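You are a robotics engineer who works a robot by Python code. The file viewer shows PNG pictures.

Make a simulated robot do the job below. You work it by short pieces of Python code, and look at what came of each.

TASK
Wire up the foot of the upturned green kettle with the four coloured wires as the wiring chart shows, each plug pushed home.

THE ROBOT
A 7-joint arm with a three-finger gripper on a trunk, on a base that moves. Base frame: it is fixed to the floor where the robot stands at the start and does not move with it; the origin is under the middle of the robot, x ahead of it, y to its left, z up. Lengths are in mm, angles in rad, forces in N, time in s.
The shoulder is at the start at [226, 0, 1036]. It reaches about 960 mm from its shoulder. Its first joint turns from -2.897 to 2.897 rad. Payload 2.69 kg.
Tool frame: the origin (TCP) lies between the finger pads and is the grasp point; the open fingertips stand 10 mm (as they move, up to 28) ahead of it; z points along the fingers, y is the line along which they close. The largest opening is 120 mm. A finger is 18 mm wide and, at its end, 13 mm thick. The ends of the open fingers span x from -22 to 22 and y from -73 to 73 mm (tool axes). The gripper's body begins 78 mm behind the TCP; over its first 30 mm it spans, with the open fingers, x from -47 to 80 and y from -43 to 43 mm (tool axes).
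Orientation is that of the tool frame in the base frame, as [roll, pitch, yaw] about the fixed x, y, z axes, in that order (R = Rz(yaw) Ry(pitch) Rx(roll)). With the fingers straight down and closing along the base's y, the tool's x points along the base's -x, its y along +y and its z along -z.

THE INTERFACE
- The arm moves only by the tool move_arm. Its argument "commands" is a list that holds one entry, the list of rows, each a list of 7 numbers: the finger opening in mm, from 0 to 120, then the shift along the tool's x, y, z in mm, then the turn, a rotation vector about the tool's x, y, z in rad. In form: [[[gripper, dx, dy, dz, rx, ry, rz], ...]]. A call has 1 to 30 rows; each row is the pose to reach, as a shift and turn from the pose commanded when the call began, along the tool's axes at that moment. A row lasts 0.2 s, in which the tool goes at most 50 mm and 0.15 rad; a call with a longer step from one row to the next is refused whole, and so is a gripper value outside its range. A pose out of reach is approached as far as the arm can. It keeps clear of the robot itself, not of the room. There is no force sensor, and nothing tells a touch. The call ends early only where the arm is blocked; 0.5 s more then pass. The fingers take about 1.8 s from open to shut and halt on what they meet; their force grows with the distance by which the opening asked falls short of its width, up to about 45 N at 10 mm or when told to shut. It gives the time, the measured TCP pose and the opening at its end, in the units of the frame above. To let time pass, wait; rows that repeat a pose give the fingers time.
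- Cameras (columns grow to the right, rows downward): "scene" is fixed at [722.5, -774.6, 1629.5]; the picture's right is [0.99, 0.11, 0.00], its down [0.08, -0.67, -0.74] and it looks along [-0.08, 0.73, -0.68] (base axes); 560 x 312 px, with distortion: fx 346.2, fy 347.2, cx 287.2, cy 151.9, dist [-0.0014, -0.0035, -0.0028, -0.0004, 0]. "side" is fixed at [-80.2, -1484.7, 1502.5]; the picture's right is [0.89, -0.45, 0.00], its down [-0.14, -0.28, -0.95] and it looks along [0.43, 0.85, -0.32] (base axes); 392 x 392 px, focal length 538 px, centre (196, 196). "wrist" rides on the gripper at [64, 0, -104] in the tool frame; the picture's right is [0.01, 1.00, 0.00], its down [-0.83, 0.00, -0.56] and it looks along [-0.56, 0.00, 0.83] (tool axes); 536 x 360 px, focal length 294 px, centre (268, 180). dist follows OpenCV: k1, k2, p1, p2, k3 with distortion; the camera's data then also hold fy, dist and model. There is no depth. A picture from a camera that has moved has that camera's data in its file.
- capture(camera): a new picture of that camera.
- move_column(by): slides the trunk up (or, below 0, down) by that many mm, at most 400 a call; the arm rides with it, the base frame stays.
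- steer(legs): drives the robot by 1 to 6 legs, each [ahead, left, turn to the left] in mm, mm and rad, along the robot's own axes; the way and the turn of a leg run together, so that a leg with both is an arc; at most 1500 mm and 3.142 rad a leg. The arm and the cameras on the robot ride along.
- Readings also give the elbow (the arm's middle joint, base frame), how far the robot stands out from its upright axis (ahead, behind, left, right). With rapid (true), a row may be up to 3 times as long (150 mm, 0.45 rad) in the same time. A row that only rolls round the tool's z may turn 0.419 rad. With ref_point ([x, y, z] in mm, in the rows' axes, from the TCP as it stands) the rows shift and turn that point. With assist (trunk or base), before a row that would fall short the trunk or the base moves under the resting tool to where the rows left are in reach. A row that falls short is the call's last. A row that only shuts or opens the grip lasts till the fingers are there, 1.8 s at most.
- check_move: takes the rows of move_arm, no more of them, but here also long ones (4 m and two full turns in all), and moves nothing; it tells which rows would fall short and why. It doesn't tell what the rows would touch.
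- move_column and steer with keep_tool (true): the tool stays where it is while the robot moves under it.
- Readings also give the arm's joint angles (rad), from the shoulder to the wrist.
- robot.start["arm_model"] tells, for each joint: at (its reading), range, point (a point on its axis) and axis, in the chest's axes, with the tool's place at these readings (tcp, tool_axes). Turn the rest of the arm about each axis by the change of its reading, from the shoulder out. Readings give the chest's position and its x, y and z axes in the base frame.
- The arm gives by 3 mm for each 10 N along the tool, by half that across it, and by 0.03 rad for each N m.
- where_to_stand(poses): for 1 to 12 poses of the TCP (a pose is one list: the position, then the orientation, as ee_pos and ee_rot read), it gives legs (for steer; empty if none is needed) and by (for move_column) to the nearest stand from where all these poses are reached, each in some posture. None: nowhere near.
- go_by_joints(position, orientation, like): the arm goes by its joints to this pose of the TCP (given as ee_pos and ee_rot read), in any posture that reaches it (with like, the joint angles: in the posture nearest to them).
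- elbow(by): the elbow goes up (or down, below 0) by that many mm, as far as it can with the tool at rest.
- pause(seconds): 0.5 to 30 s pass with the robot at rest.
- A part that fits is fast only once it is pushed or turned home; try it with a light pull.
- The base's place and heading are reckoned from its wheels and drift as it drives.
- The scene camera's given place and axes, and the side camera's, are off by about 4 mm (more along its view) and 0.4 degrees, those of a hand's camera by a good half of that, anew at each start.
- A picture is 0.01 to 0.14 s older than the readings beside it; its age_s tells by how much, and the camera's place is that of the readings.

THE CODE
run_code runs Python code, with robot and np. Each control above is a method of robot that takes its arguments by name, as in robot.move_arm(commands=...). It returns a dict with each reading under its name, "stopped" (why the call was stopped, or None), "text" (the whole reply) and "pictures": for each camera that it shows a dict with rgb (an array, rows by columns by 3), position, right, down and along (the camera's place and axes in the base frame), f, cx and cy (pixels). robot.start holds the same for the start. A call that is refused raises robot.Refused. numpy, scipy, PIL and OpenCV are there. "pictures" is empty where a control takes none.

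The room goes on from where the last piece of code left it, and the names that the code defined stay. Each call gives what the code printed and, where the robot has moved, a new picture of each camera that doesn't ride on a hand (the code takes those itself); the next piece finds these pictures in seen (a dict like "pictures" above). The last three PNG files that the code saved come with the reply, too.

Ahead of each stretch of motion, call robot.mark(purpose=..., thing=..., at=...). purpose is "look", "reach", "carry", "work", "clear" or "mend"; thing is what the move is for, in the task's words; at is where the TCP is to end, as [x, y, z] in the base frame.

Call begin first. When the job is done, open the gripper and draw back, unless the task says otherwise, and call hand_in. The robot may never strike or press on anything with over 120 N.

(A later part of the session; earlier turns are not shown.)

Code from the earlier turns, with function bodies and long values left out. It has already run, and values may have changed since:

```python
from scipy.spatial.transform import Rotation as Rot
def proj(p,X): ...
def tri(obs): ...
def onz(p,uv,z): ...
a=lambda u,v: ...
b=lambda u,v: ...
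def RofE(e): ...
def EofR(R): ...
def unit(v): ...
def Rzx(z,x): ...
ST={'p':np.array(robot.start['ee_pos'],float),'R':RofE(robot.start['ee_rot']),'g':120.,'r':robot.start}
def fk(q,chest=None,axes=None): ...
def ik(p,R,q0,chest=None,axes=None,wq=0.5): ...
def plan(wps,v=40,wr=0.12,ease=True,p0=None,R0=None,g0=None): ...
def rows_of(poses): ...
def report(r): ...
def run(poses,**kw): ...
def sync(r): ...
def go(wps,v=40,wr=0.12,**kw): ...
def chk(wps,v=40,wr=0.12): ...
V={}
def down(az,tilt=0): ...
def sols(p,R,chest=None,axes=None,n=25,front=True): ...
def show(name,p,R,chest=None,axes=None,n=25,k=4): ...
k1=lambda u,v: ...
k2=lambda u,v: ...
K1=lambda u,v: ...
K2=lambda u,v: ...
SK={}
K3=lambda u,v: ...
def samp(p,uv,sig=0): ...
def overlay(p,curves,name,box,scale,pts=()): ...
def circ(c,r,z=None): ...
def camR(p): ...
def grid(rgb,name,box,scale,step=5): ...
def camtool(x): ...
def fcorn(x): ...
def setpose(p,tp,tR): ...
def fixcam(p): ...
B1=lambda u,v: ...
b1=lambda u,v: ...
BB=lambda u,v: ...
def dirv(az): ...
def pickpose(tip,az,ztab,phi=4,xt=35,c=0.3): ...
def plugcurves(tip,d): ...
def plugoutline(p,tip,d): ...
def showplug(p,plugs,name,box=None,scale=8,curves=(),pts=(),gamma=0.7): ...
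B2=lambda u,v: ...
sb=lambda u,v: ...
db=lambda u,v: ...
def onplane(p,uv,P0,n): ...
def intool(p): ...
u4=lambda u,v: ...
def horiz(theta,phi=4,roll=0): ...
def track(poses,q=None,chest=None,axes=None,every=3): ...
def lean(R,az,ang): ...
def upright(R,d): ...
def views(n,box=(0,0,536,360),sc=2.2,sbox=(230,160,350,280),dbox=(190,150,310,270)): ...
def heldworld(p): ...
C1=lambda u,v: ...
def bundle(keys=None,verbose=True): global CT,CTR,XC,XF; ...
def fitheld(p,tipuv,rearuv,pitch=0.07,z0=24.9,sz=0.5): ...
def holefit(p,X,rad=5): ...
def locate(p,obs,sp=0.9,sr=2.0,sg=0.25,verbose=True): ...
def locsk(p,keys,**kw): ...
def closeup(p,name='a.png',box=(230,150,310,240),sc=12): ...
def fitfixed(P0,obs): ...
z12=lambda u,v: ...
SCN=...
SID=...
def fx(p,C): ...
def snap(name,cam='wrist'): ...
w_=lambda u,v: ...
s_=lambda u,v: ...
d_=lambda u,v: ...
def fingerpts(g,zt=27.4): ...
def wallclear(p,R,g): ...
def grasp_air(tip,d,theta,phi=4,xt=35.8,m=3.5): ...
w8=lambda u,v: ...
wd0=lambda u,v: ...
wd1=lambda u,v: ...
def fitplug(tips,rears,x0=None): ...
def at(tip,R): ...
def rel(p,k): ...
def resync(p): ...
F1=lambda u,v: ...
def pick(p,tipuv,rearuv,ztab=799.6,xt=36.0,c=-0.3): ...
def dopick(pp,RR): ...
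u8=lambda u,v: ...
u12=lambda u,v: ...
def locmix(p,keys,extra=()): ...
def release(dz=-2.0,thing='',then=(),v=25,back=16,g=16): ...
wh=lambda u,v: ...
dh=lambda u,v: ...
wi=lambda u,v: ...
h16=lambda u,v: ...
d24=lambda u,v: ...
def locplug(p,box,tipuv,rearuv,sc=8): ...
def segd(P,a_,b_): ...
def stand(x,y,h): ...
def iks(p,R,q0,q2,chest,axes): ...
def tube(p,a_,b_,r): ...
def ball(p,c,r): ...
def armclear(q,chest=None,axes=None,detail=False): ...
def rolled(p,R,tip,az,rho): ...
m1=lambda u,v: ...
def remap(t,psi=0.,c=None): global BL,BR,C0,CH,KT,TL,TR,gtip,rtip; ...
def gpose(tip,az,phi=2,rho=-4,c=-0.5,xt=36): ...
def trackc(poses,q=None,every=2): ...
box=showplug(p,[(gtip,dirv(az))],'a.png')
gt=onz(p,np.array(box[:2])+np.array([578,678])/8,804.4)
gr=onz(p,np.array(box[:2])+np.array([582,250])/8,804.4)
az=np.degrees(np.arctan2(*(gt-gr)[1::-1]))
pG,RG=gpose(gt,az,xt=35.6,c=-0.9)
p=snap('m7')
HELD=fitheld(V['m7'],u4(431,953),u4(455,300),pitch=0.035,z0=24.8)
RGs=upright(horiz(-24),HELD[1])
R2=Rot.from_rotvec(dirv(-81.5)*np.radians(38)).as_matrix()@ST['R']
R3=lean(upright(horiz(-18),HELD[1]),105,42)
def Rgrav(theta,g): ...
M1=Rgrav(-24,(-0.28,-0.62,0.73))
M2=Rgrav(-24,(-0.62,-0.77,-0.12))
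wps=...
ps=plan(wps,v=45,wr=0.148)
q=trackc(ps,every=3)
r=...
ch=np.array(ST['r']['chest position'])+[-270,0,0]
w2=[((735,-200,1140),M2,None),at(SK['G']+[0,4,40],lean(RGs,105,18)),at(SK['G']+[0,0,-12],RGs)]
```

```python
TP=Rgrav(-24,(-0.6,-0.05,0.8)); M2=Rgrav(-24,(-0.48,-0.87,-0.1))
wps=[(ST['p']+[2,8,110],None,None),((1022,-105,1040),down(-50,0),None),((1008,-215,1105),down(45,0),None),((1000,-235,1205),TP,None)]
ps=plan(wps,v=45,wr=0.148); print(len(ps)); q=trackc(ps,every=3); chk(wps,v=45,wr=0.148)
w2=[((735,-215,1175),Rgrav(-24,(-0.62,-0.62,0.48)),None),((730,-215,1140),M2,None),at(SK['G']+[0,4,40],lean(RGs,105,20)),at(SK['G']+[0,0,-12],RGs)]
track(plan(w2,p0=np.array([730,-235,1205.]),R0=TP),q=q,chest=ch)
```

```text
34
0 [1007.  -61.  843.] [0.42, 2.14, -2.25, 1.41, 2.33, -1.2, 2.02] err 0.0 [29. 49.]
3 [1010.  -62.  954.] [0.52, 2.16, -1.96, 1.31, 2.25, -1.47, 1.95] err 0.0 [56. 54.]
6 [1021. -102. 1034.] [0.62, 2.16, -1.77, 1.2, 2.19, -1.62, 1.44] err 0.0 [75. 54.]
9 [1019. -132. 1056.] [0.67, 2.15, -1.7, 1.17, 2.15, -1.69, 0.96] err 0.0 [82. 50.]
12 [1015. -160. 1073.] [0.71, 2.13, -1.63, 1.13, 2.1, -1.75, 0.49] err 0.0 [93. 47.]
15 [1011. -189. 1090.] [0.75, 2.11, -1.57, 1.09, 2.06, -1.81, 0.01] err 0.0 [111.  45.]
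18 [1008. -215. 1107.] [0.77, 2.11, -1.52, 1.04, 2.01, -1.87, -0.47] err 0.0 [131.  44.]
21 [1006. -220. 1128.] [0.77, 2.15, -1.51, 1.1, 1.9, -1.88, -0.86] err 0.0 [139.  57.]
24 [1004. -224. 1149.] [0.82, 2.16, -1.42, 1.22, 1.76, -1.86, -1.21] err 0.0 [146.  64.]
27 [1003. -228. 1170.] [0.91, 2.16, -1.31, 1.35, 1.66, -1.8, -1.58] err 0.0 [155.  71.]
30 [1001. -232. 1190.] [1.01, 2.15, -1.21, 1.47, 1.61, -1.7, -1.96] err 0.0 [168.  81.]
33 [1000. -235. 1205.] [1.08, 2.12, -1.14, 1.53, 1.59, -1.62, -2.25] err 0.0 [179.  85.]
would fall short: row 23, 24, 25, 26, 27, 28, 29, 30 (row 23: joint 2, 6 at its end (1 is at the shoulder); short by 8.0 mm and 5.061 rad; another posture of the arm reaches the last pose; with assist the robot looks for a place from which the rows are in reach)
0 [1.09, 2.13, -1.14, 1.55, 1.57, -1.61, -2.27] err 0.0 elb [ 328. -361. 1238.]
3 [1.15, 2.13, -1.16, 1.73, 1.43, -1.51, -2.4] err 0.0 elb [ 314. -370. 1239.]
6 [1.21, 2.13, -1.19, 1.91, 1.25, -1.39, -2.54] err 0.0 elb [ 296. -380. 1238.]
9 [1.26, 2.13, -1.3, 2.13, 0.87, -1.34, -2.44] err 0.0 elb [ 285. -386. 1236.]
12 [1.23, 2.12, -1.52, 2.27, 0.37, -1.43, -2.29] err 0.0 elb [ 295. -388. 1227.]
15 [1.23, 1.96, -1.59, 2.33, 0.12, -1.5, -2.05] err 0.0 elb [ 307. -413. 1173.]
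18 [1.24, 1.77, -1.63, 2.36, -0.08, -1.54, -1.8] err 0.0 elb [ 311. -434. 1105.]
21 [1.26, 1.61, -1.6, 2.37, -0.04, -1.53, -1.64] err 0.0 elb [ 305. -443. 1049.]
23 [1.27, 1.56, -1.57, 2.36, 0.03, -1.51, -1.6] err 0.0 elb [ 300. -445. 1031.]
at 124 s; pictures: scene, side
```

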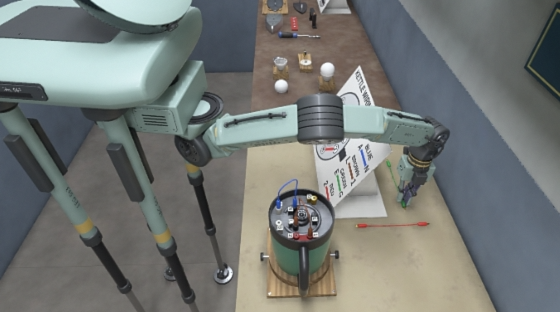

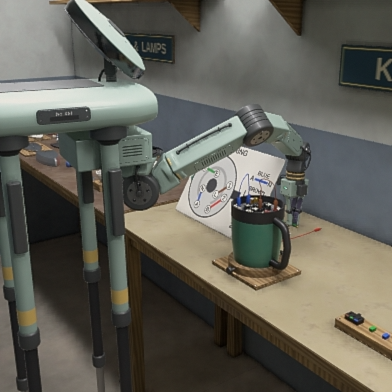

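```python
robot.mark(purpose='carry',thing='green wire, first plug to socket G',at=[float(x) for x in at(SK['G']+[0,0,-10],RGs)[0]])
def rowtest(ps):
    t=robot.check_move(commands=[rows_of(ps)])['text']; print(t); return t.startswith('every row')
if rowtest(ps[:19]):
    r=run(ps[:19]); print(armclear(np.array(r['joint angles'])))
    if rowtest(ps[19:]):
        r=run(ps[19:]); print(armclear(np.array(r['joint angles'])))
p=views('n1',sbox=(380,60,520,220),dbox=(270,70,390,220))
```

```text
every row is in reach
t 128.7 pos [1006.5 -216.  1108.2] err [-1.33 -0.57  1.07] roterr(mrad) [ 3.23 -3.97 -0.13] g 9.5 stopped None
  q [0.756, 2.002, -1.337, 1.045, 1.838, -1.97, -0.438] elbow [690.1, -310.1, 1193.8] chest [332.0, -111.1, 1035.9]
[np.float64(132.0267320471455), np.float64(20.19942992897225)]
every row is in reach
t 132.2 pos [ 998.2 -237.8 1206.1] err [-1.8 -2.8  1.1] roterr(mrad) [ 4.29 -1.87 -4.55] g 9.5 stopped None
  q [1.021, 2.014, -1.033, 1.524, 1.456, -1.752, -2.257] elbow [622.9, -365.1, 1208.1] chest [332.0, -111.1, 1035.7]
[np.float64(180.2886795355348), np.float64(55.293509706450465)]
at 133 s; pictures: scene, side, a.png, b.png, c.png
```

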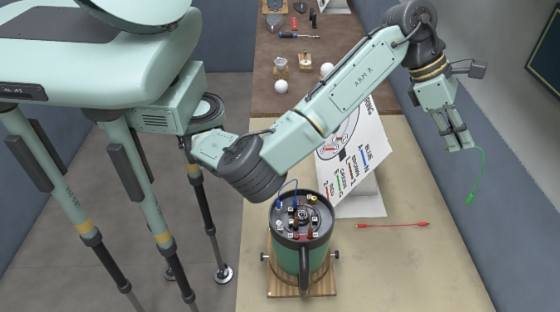

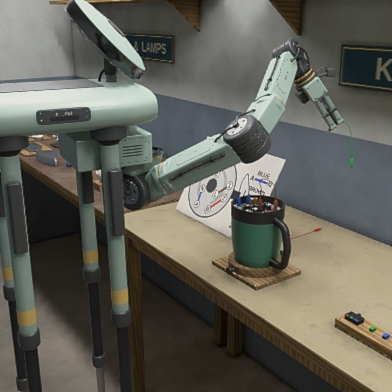

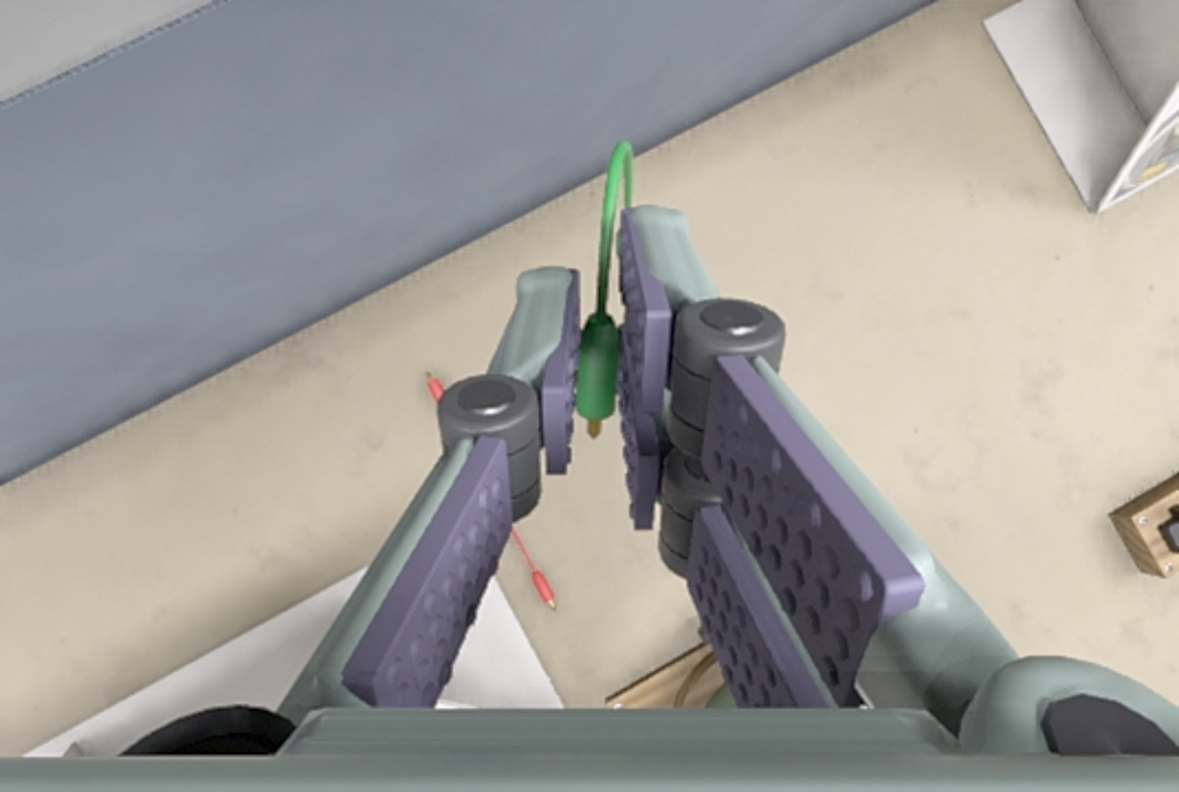

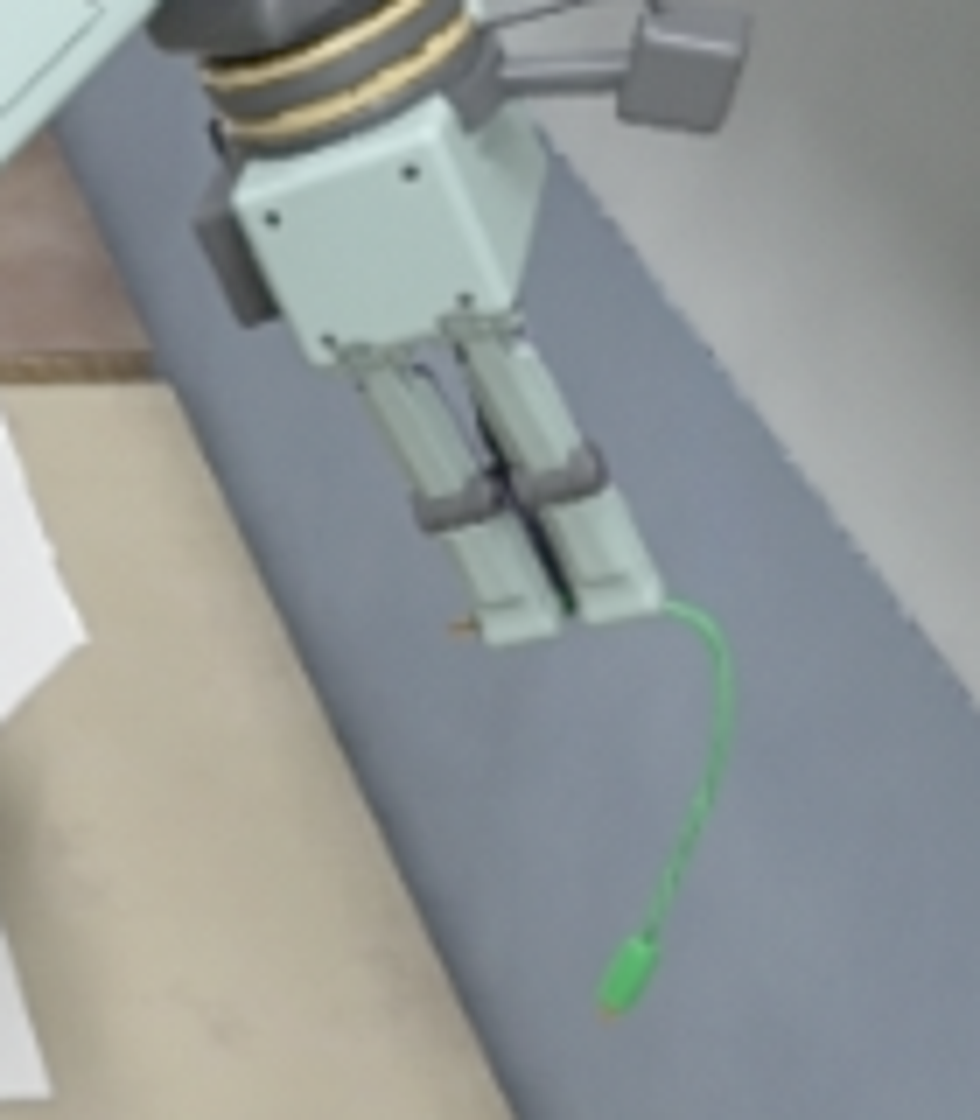

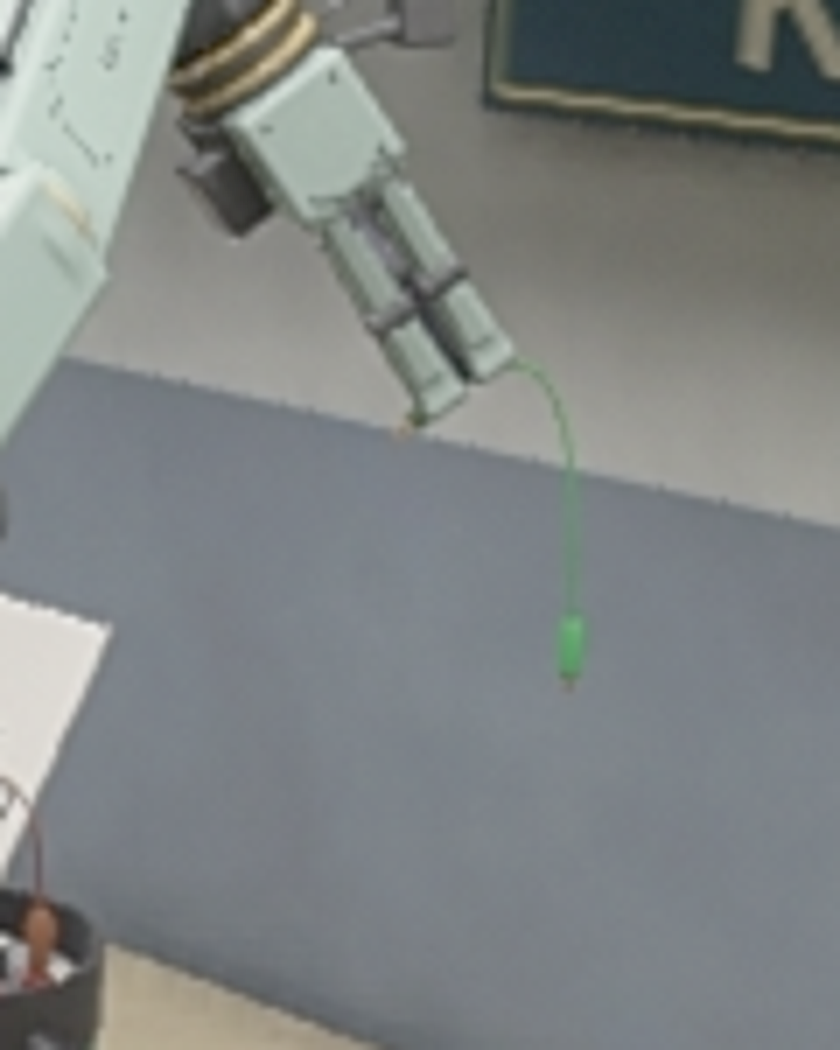

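```python
r=robot.steer(legs=[[-275,0,0]]); print(r['text']); sync(r)
w2=[((738,-210,1180),Rgrav(-24,(-0.62,-0.62,0.48)),None),((730,-205,1140),M2,None),at(SK['G']+[-3,14,62],lean(RGs,108,32))]
ps=plan(w2,v=35,wr=0.12); trackc(ps,every=3)
if rowtest(ps): run(ps)
p=views('n2',sbox=(250,130,370,250),dbox=(200,130,320,250))
```

```text
t: 135.5
ee_pos: [726.5, -241.3, 1207.3]
ee_rot: [3.084, -0.641, -0.326]
gripper_width: 9.5
joint angles: [1.021, 2.014, -1.033, 1.522, 1.456, -1.751, -2.257]
elbow: [351.3, -366.6, 1204.7]
trunk travel left (down, up): [-613.0, 0.0]
robot x, y, heading: [-63.9, -113.2, -0.009]
stands out: [823.0, 306.0, 306.0, 322.0]
chest position: [59.8, -112.9, 1036.7]
chest axes: [[1.0, -0.0058, 0.0003], [0.0058, 1.0, 0.0], [-0.0003, 0.0, 1.0]]
0 [ 727. -240. 1206.] [1.02, 2.02, -1.04, 1.54, 1.44, -1.74, -2.28] err 0.0 [282. 139.]
3 [ 732. -227. 1195.] [1.07, 2.02, -1.08, 1.72, 1.32, -1.65, -2.43] err 0.0 [268. 123.]
6 [ 737. -214. 1183.] [1.13, 2.02, -1.13, 1.89, 1.16, -1.52, -2.58] err 0.0 [255. 106.]
9 [ 735. -208. 1165.] [1.18, 2.02, -1.25, 2.11, 0.82, -1.45, -2.52] err 0.0 [242.  78.]
12 [ 731. -205. 1143.] [1.18, 2.02, -1.49, 2.27, 0.33, -1.49, -2.39] err 0.0 [223.  52.]
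15 [ 719. -207. 1115.] [1.2, 1.86, -1.59, 2.34, -0.02, -1.53, -2.13] err 0.0 [214.  43.]
18 [ 707. -208. 1088.] [1.21, 1.69, -1.69, 2.36, -0.32, -1.55, -1.88] err 0.0 [205.  39.]
19 [ 705. -208. 1084.] [1.22, 1.66, -1.7, 2.36, -0.36, -1.55, -1.85] err 0.0 [204.  39.]
every row is in reach
t 141.3 pos [ 707.2 -208.5 1084.5] err [ 2.   -0.08  0.29] roterr(mrad) [-0.97 -2.72 -2.34] g 9.5 stopped None
  q [1.227, 1.573, -1.665, 2.361, -0.401, -1.513, -1.929] elbow [315.3, -439.0, 1032.0] chest [59.5, -112.9, 1036.8]
at 142 s; pictures: scene, side, a.png, b.png, c.png
```

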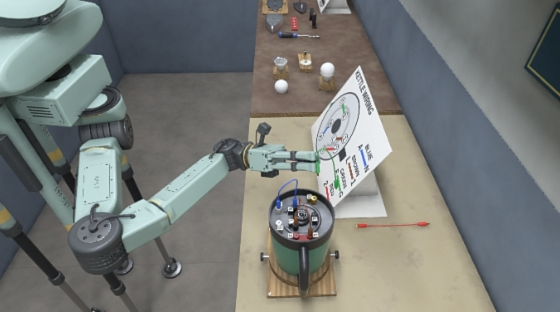

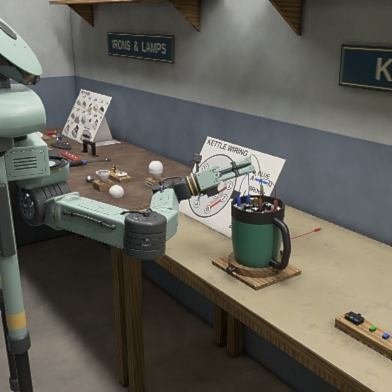

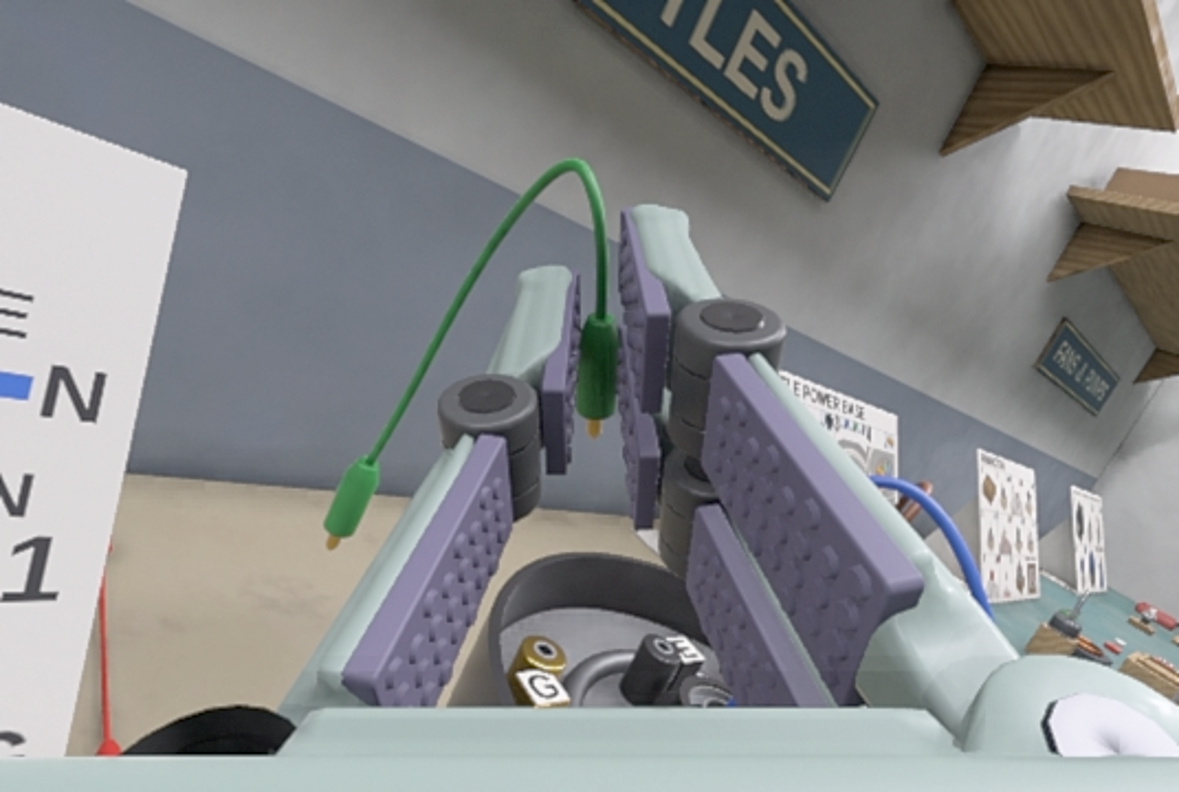

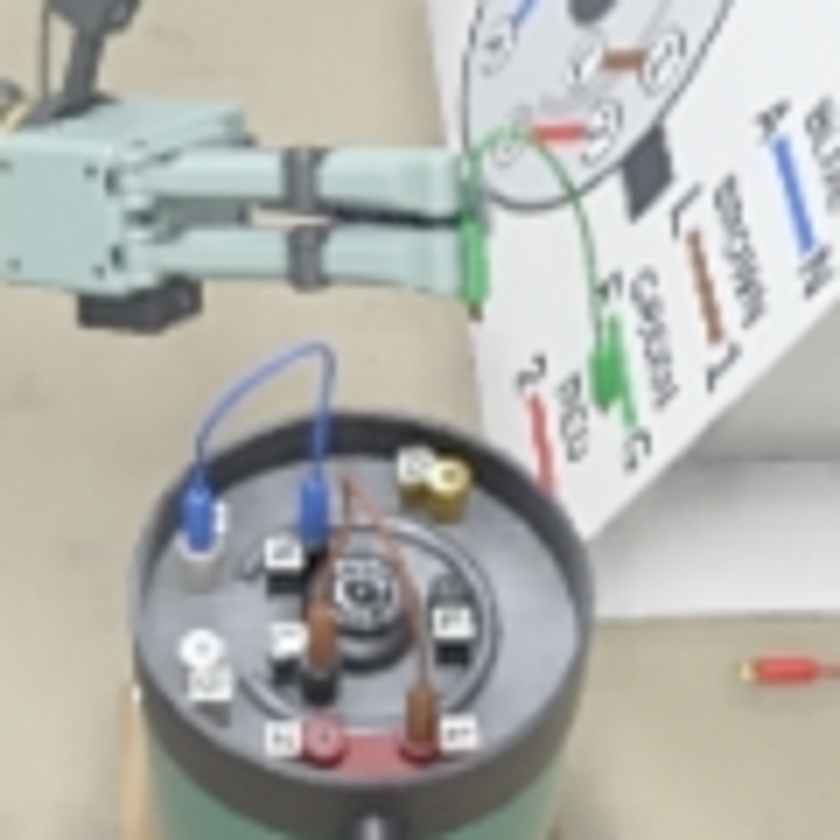

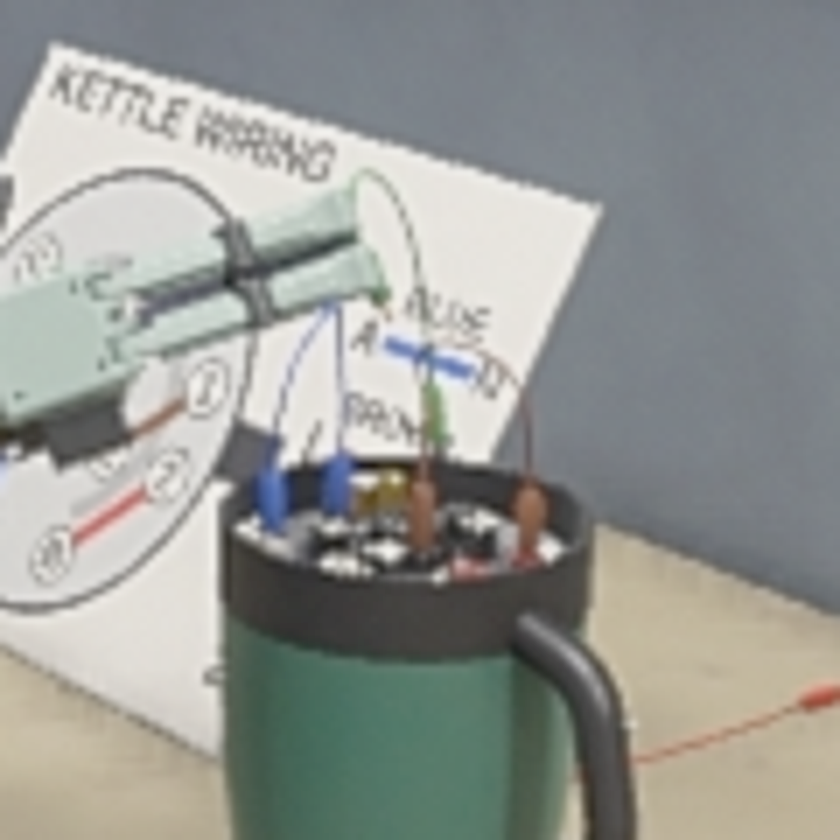

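```python
p=V['n2']; setpose(p,*p['prior'])
oG=onz(p,(545/2.2,649/2.2),SK['G'][2]); oE=onz(p,(665/2.2,646/2.2),SK['G'][2]); print('drift',oG-SK['G'],oE-SK['E'])
remap(((oG-SK['G'])+(oE-SK['E']))[:2]/2); fx(V['n2s'],SCN); fx(V['n2d'],SID)
def drape(p,X):
    t,dv=heldworld(p); v=X-(t-34.3*dv); print('free rear',X,'offset %.0f dir %.0f dz %.0f'%(np.linalg.norm(v[:2]),np.degrees(np.arctan2(v[1],v[0])),v[2]),'tool',p['tR'].T@(X-p['tp']))
X,e=tri([(p,(369/2.2,461/2.2)),(V['n2s'],(250+604/7,130+345/7))]); print(e); drape(p,X)
r=robot.pause(seconds=4); report(r)
p=views('n3',sbox=(250,130,370,250),dbox=(200,130,320,250))
```

```text
drift [-4.77  0.63  0.  ] [-4.87 -0.94  0.  ]
[1.6, 1.6]
free rear [ 780.97 -200.99 1020.5 ] offset 55 dir 18 dz -70 tool [-59.33 -65.55  42.76]
t 146.7 pos [ 707.1 -208.4 1084.6] err [1.9  0.02 0.39] roterr(mrad) [-2.07 -2.44 -2.49] g 9.5 stopped None
  q [1.229, 1.573, -1.665, 2.361, -0.401, -1.513, -1.929] elbow [315.3, -439.0, 1032.0] chest [59.5, -112.9, 1036.8]
at 147 s; pictures: scene, side, a.png, b.png, c.png
```

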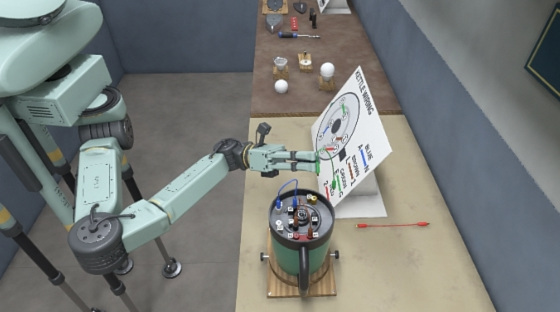

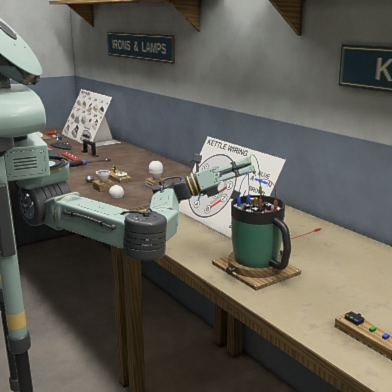

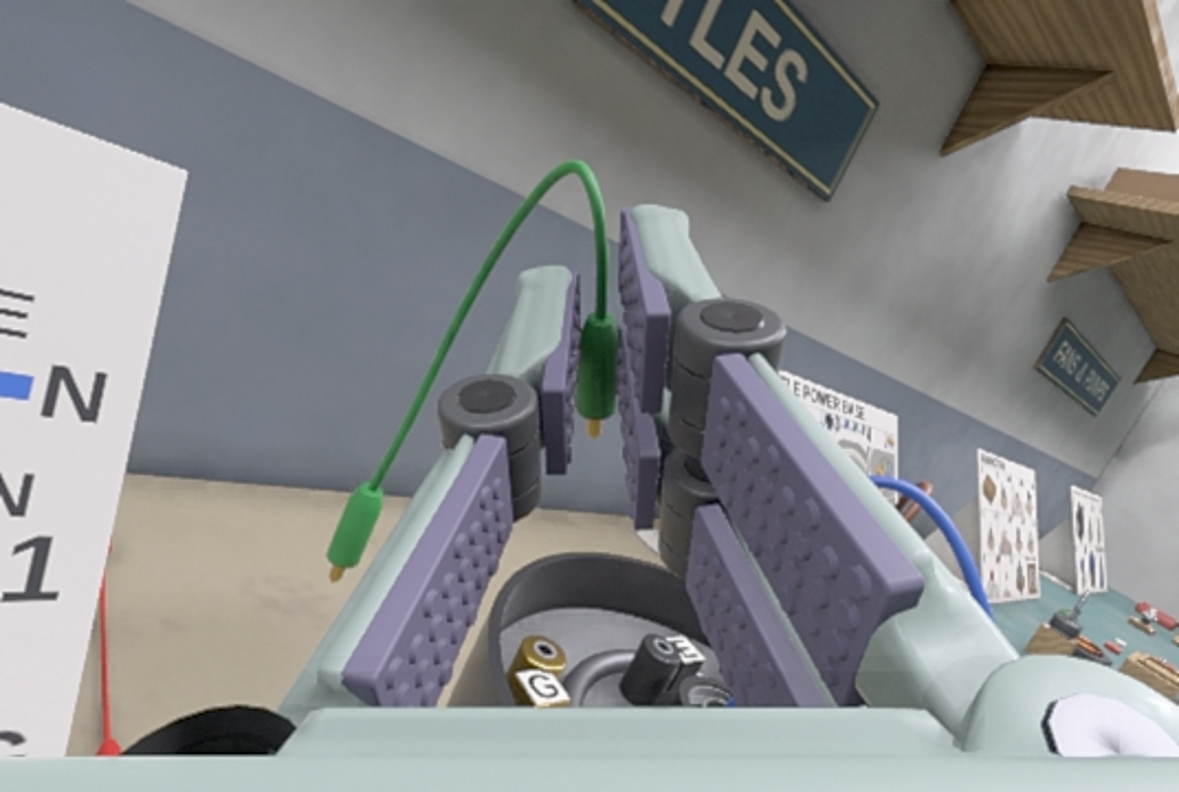

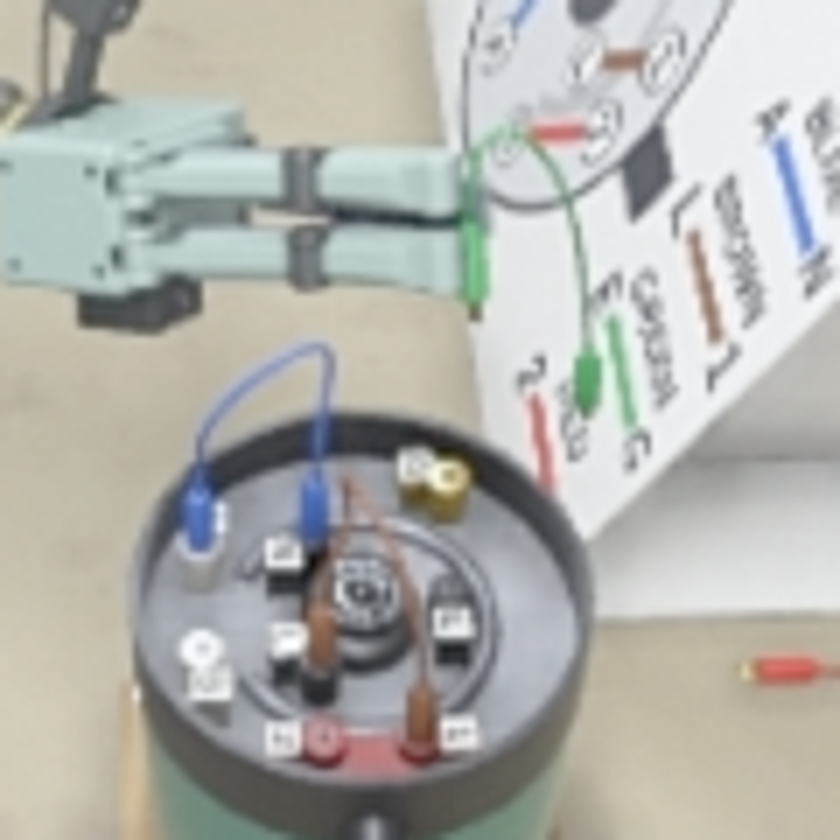

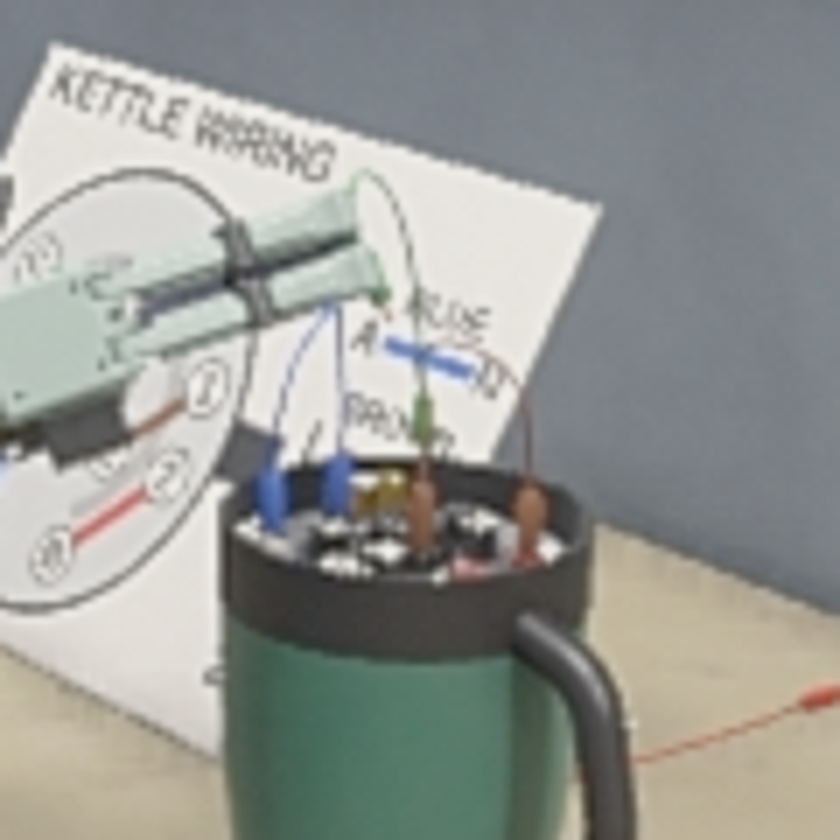

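```python
p=V['n3']; resync(p); RGs=upright(horiz(-21),HELD[1])
wps=[at(SK['G']+[2,6,30],lean(RGs,108,12)),at(SK['G']+[0,0,9],RGs)]
ps=plan(wps,v=16,wr=0.1)
if rowtest(ps): run(ps)
p=snap('n4'); showplug(p,[heldworld(p),(SK['N']+[0,0,-9.7],[0,0,-1])],'a.png',(60,0,480,320),2.8,curves=[circ(SK[k],6.5) for k in SK]); closeup(p,'b.png',(220,110,320,250),8)
```

```text
every row is in reach
t 148.7 pos [ 707.7 -238.3 1044.4] err [-0.48  1.8  -1.3 ] roterr(mrad) [-2.08 -0.01  1.65] g 9.5 stopped None
  q [1.3, 1.41, -1.449, 2.386, 0.042, -1.443, -1.799] elbow [286.2, -446.7, 981.5] chest [59.5, -112.9, 1036.8]
at 149 s; pictures: scene, side, a.png, b.png
```

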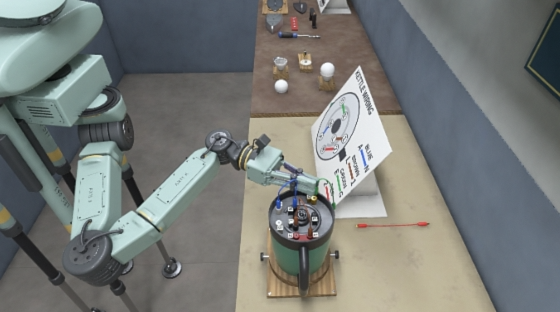

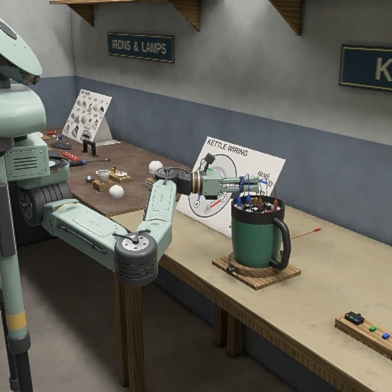

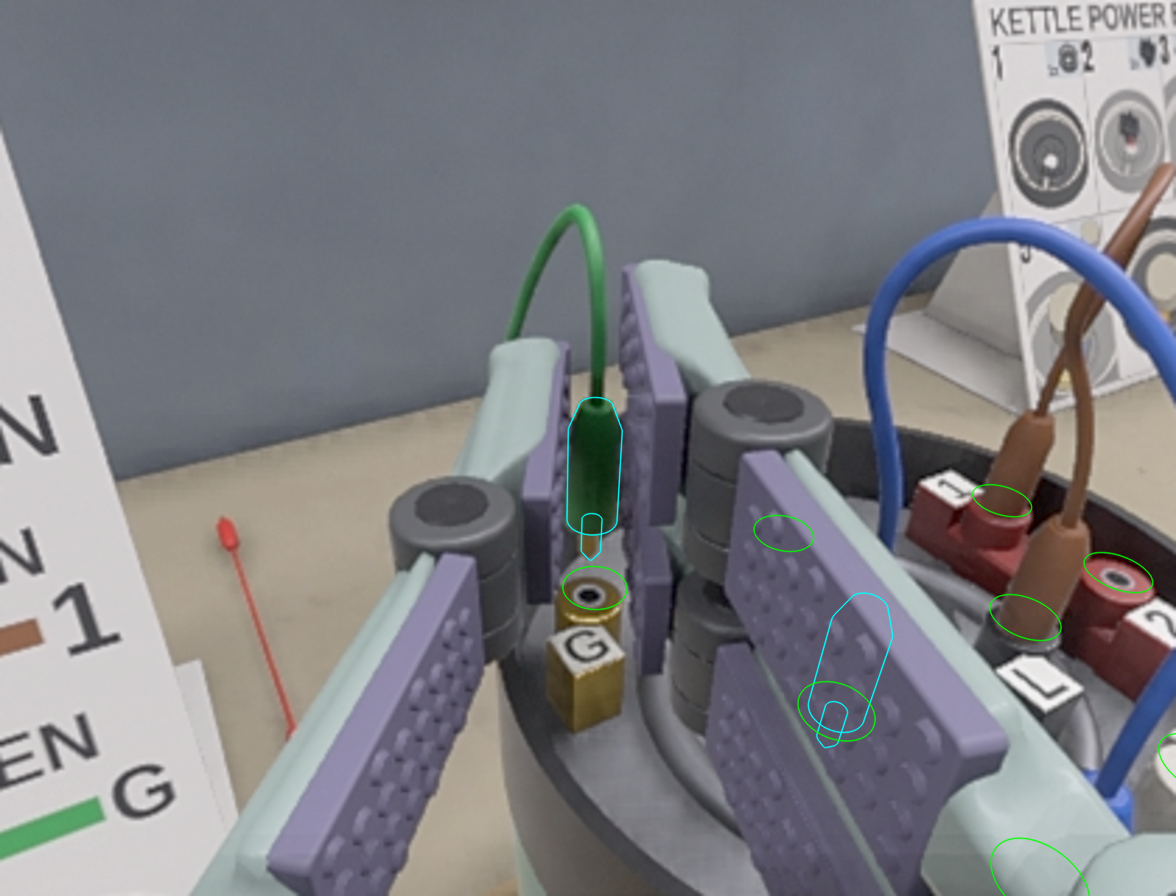

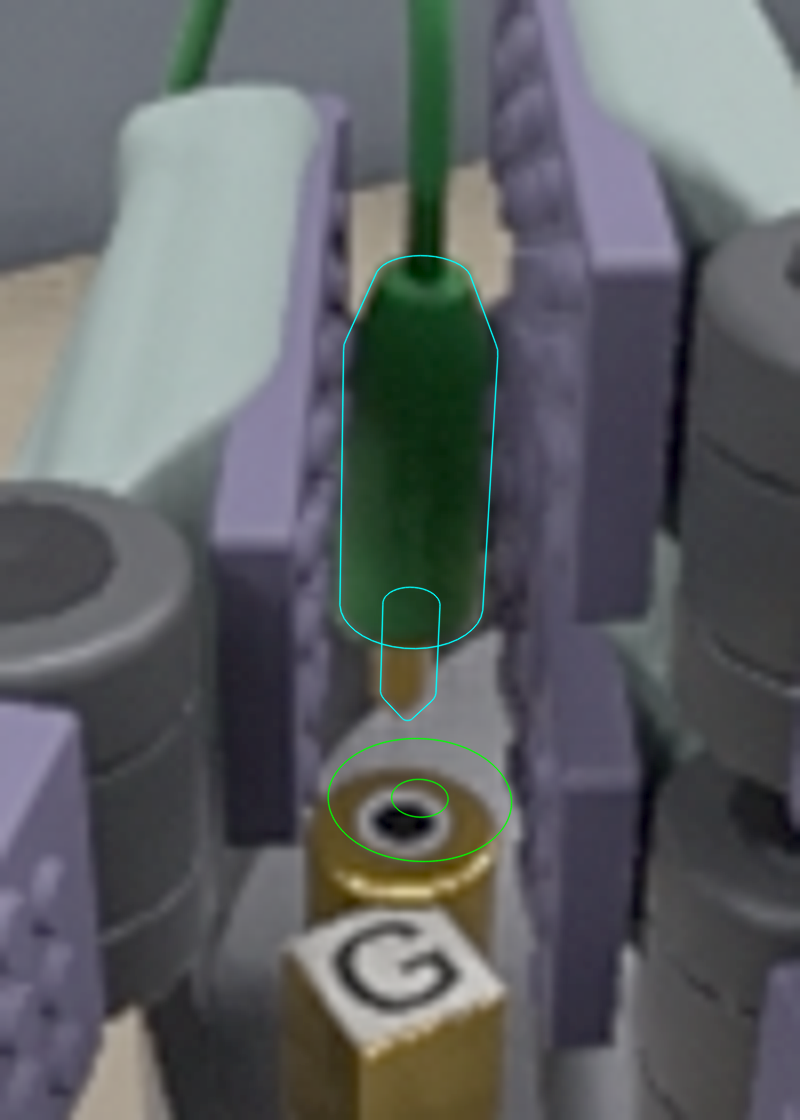

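```python
p=V['n4']
print(p.keys())
setpose(p,*p['prior'])
closeup(p,'a.png',box=(220,110,320,240),sc=8)
from PIL import Image
Image.fromarray(p['rgb']).resize((1072,720),Image.LANCZOS).save('b.png')
```

```text
dict_keys(['position', 'right', 'down', 'along', 'f', 'cx', 'cy', 'age_s', 'rgb', 'ee_p', 'ee_R', 'cmd', 'g', 'raw', 'prior', 'tp', 'tR'])
at 149 s; pictures: a.png, b.png
```

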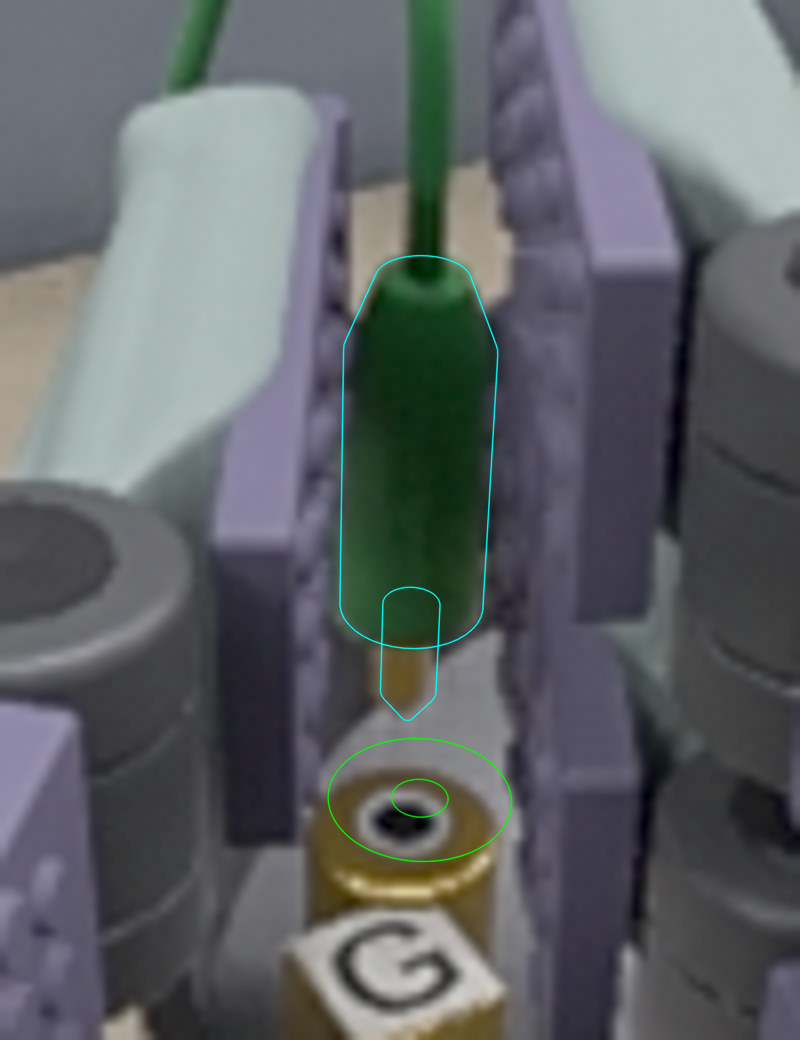

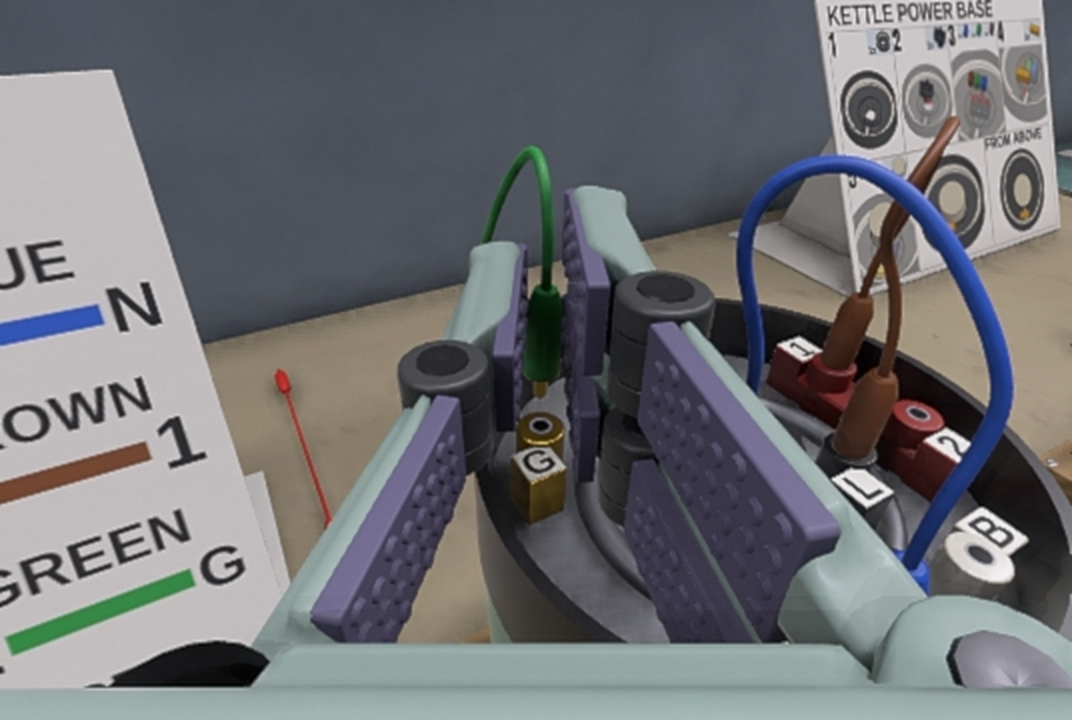

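```python
p=V['n4']; setpose(p,*p['prior'])
HELD=fitheld(p,u8(397,718),u8(427,280),pitch=0.035,z0=24.8)
obs=[]
for k,uv in (('G',u8(403,821)),('2',(916/2,412/2)),('B',(980/2,555/2))):
    h,s_=holefit(p,np.array(uv,float)); print(k,h,round(s_),proj(p,SK[k]),onz(p,h,999.5)-SK[k]); obs.append((SK[k],h))
locate(p,obs,sp=2.5,sr=3)
rel(p,'G')
print(p['prior'][0],p['ee_p'],p['cmd'][0] if isinstance(p['cmd'],tuple) else p['cmd'])
closeup(p,'a.png',box=(220,110,320,240),sc=8)
closeup(p,'b.png',box=(370,140,536,320),sc=6)
```

```text
held [-36.22  -1.13  25.82  -0.05   0.04] [-0.    0.08  0.   -0.06  0.07  0.04]
G [270.37 212.72] 84 [272.48 209.76] [-1.92  2.03  0.01]
2 [459.25 206.77] 83 [459.27 204.27] [-1.7   1.95  0.  ]
B [490.06 277.27] 89 [489.97 273.46] [-1.5   1.9   0.01]
pose shift [ 1.45 -1.87  0.32  1.47 -1.47  0.03] resid [ 0.09 -0.1  -0.17 -0.08  0.06  0.14]

tip-socket [1.66 0.1  8.1 ] offset [ 1.5  -0.62 -0.94]
[ 708.23 -238.85 1044.44] [ 707.7 -238.3 1044.4] [ 708.18 -240.1  1045.7 ]
at 149 s; pictures: a.png, b.png
```

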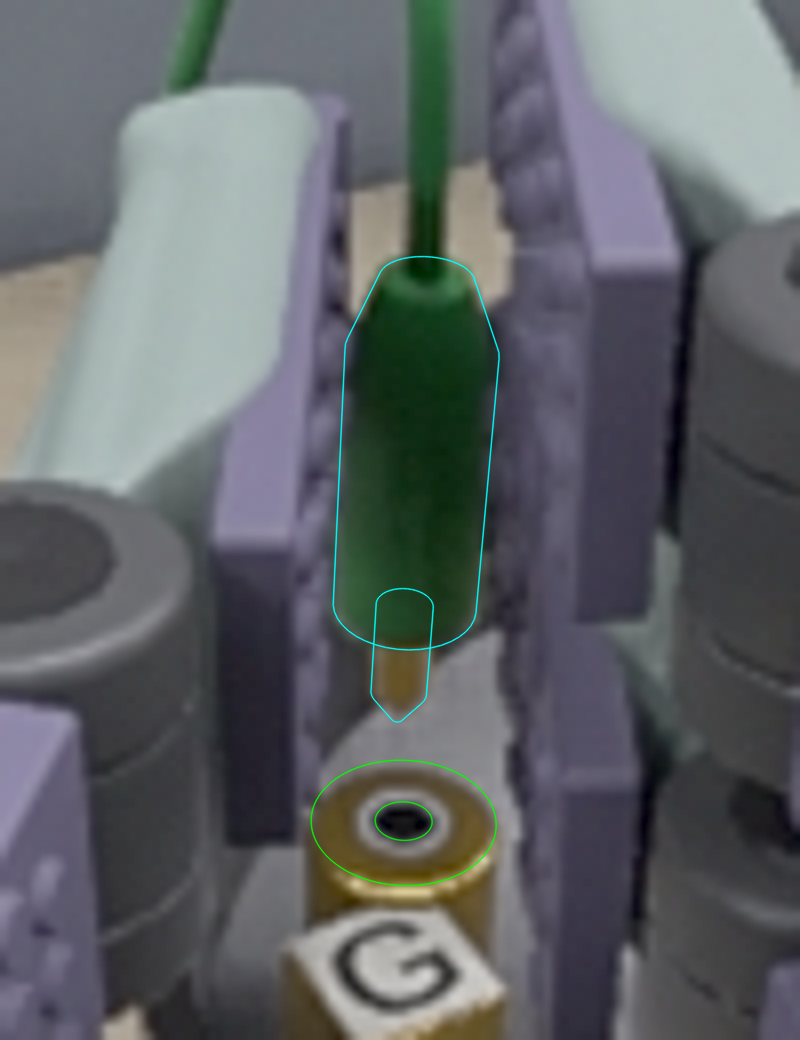

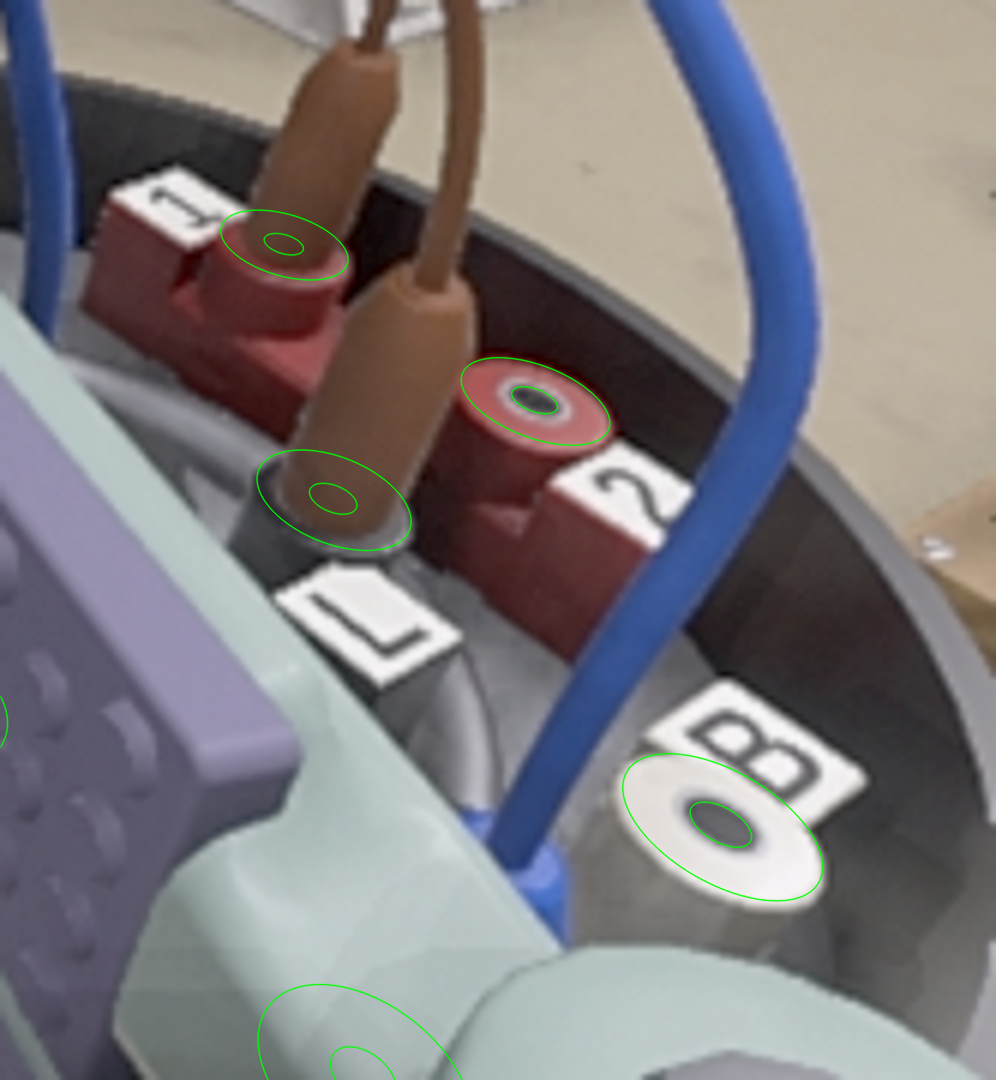

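```python
remap((-1.7,1.95))
p=V['n4']; locmix(p,'G2B'); e=rel(p,'G')
R0=ST['R']; tipc=ST['p']+R0@HELD[0]
Rn=upright(p['tR'],HELD[1]); dR=Rot.from_matrix(Rn@p['tR'].T); print('turn',dR.as_rotvec())
R1=Rot.from_rotvec(dR.as_rotvec()*0.7).as_matrix()@R0
t1=tipc-np.array([0.85*e[0],0.85*e[1],e[2]-1.8])
robot.mark(purpose='carry',thing='green plug into socket G',at=[float(x) for x in at(t1,R1)[0]])
go([at(t1,R1)],v=3)
p=snap('n5'); locmix(p,'2B'); e=rel(p,'G'); closeup(p)
```

```text
G [270.37 212.72] 84; 2 [459.25 206.77] 83; B [490.06 277.27] 89; pose shift [-0.17  0.08  0.24  0.96 -0.76 -0.39] resid [ 0.07 -0.15 -0.18 -0.08  0.08  0.17]

tip-socket [1.71 0.07 8.01] offset [-0.11  1.33 -1.01]
turn [-0.02  0.01  0.  ]
t 150.2 pos [ 707.1 -239.7 1037. ] err [ 0.19 -0.19 -2.45] roterr(mrad) [4.31 2.63 1.83] g 9.5 stopped None
  q [1.304, 1.407, -1.47, 2.388, 0.028, -1.443, -1.801] elbow [284.9, -448.2, 981.2] chest [59.5, -112.9, 1036.8]
2 [461.8  198.09] 72; B [494.73 267.75] 90; pose shift [ 0.14  0.49 -0.42 -0.07 -0.64 -0.72] resid [ 0.12 -0.08 -0.11  0.07]

tip-socket [ 1.   -0.23  0.3 ] offset [ 0.75  0.9  -2.4 ]
at 150 s; pictures: scene, side, a.png
```

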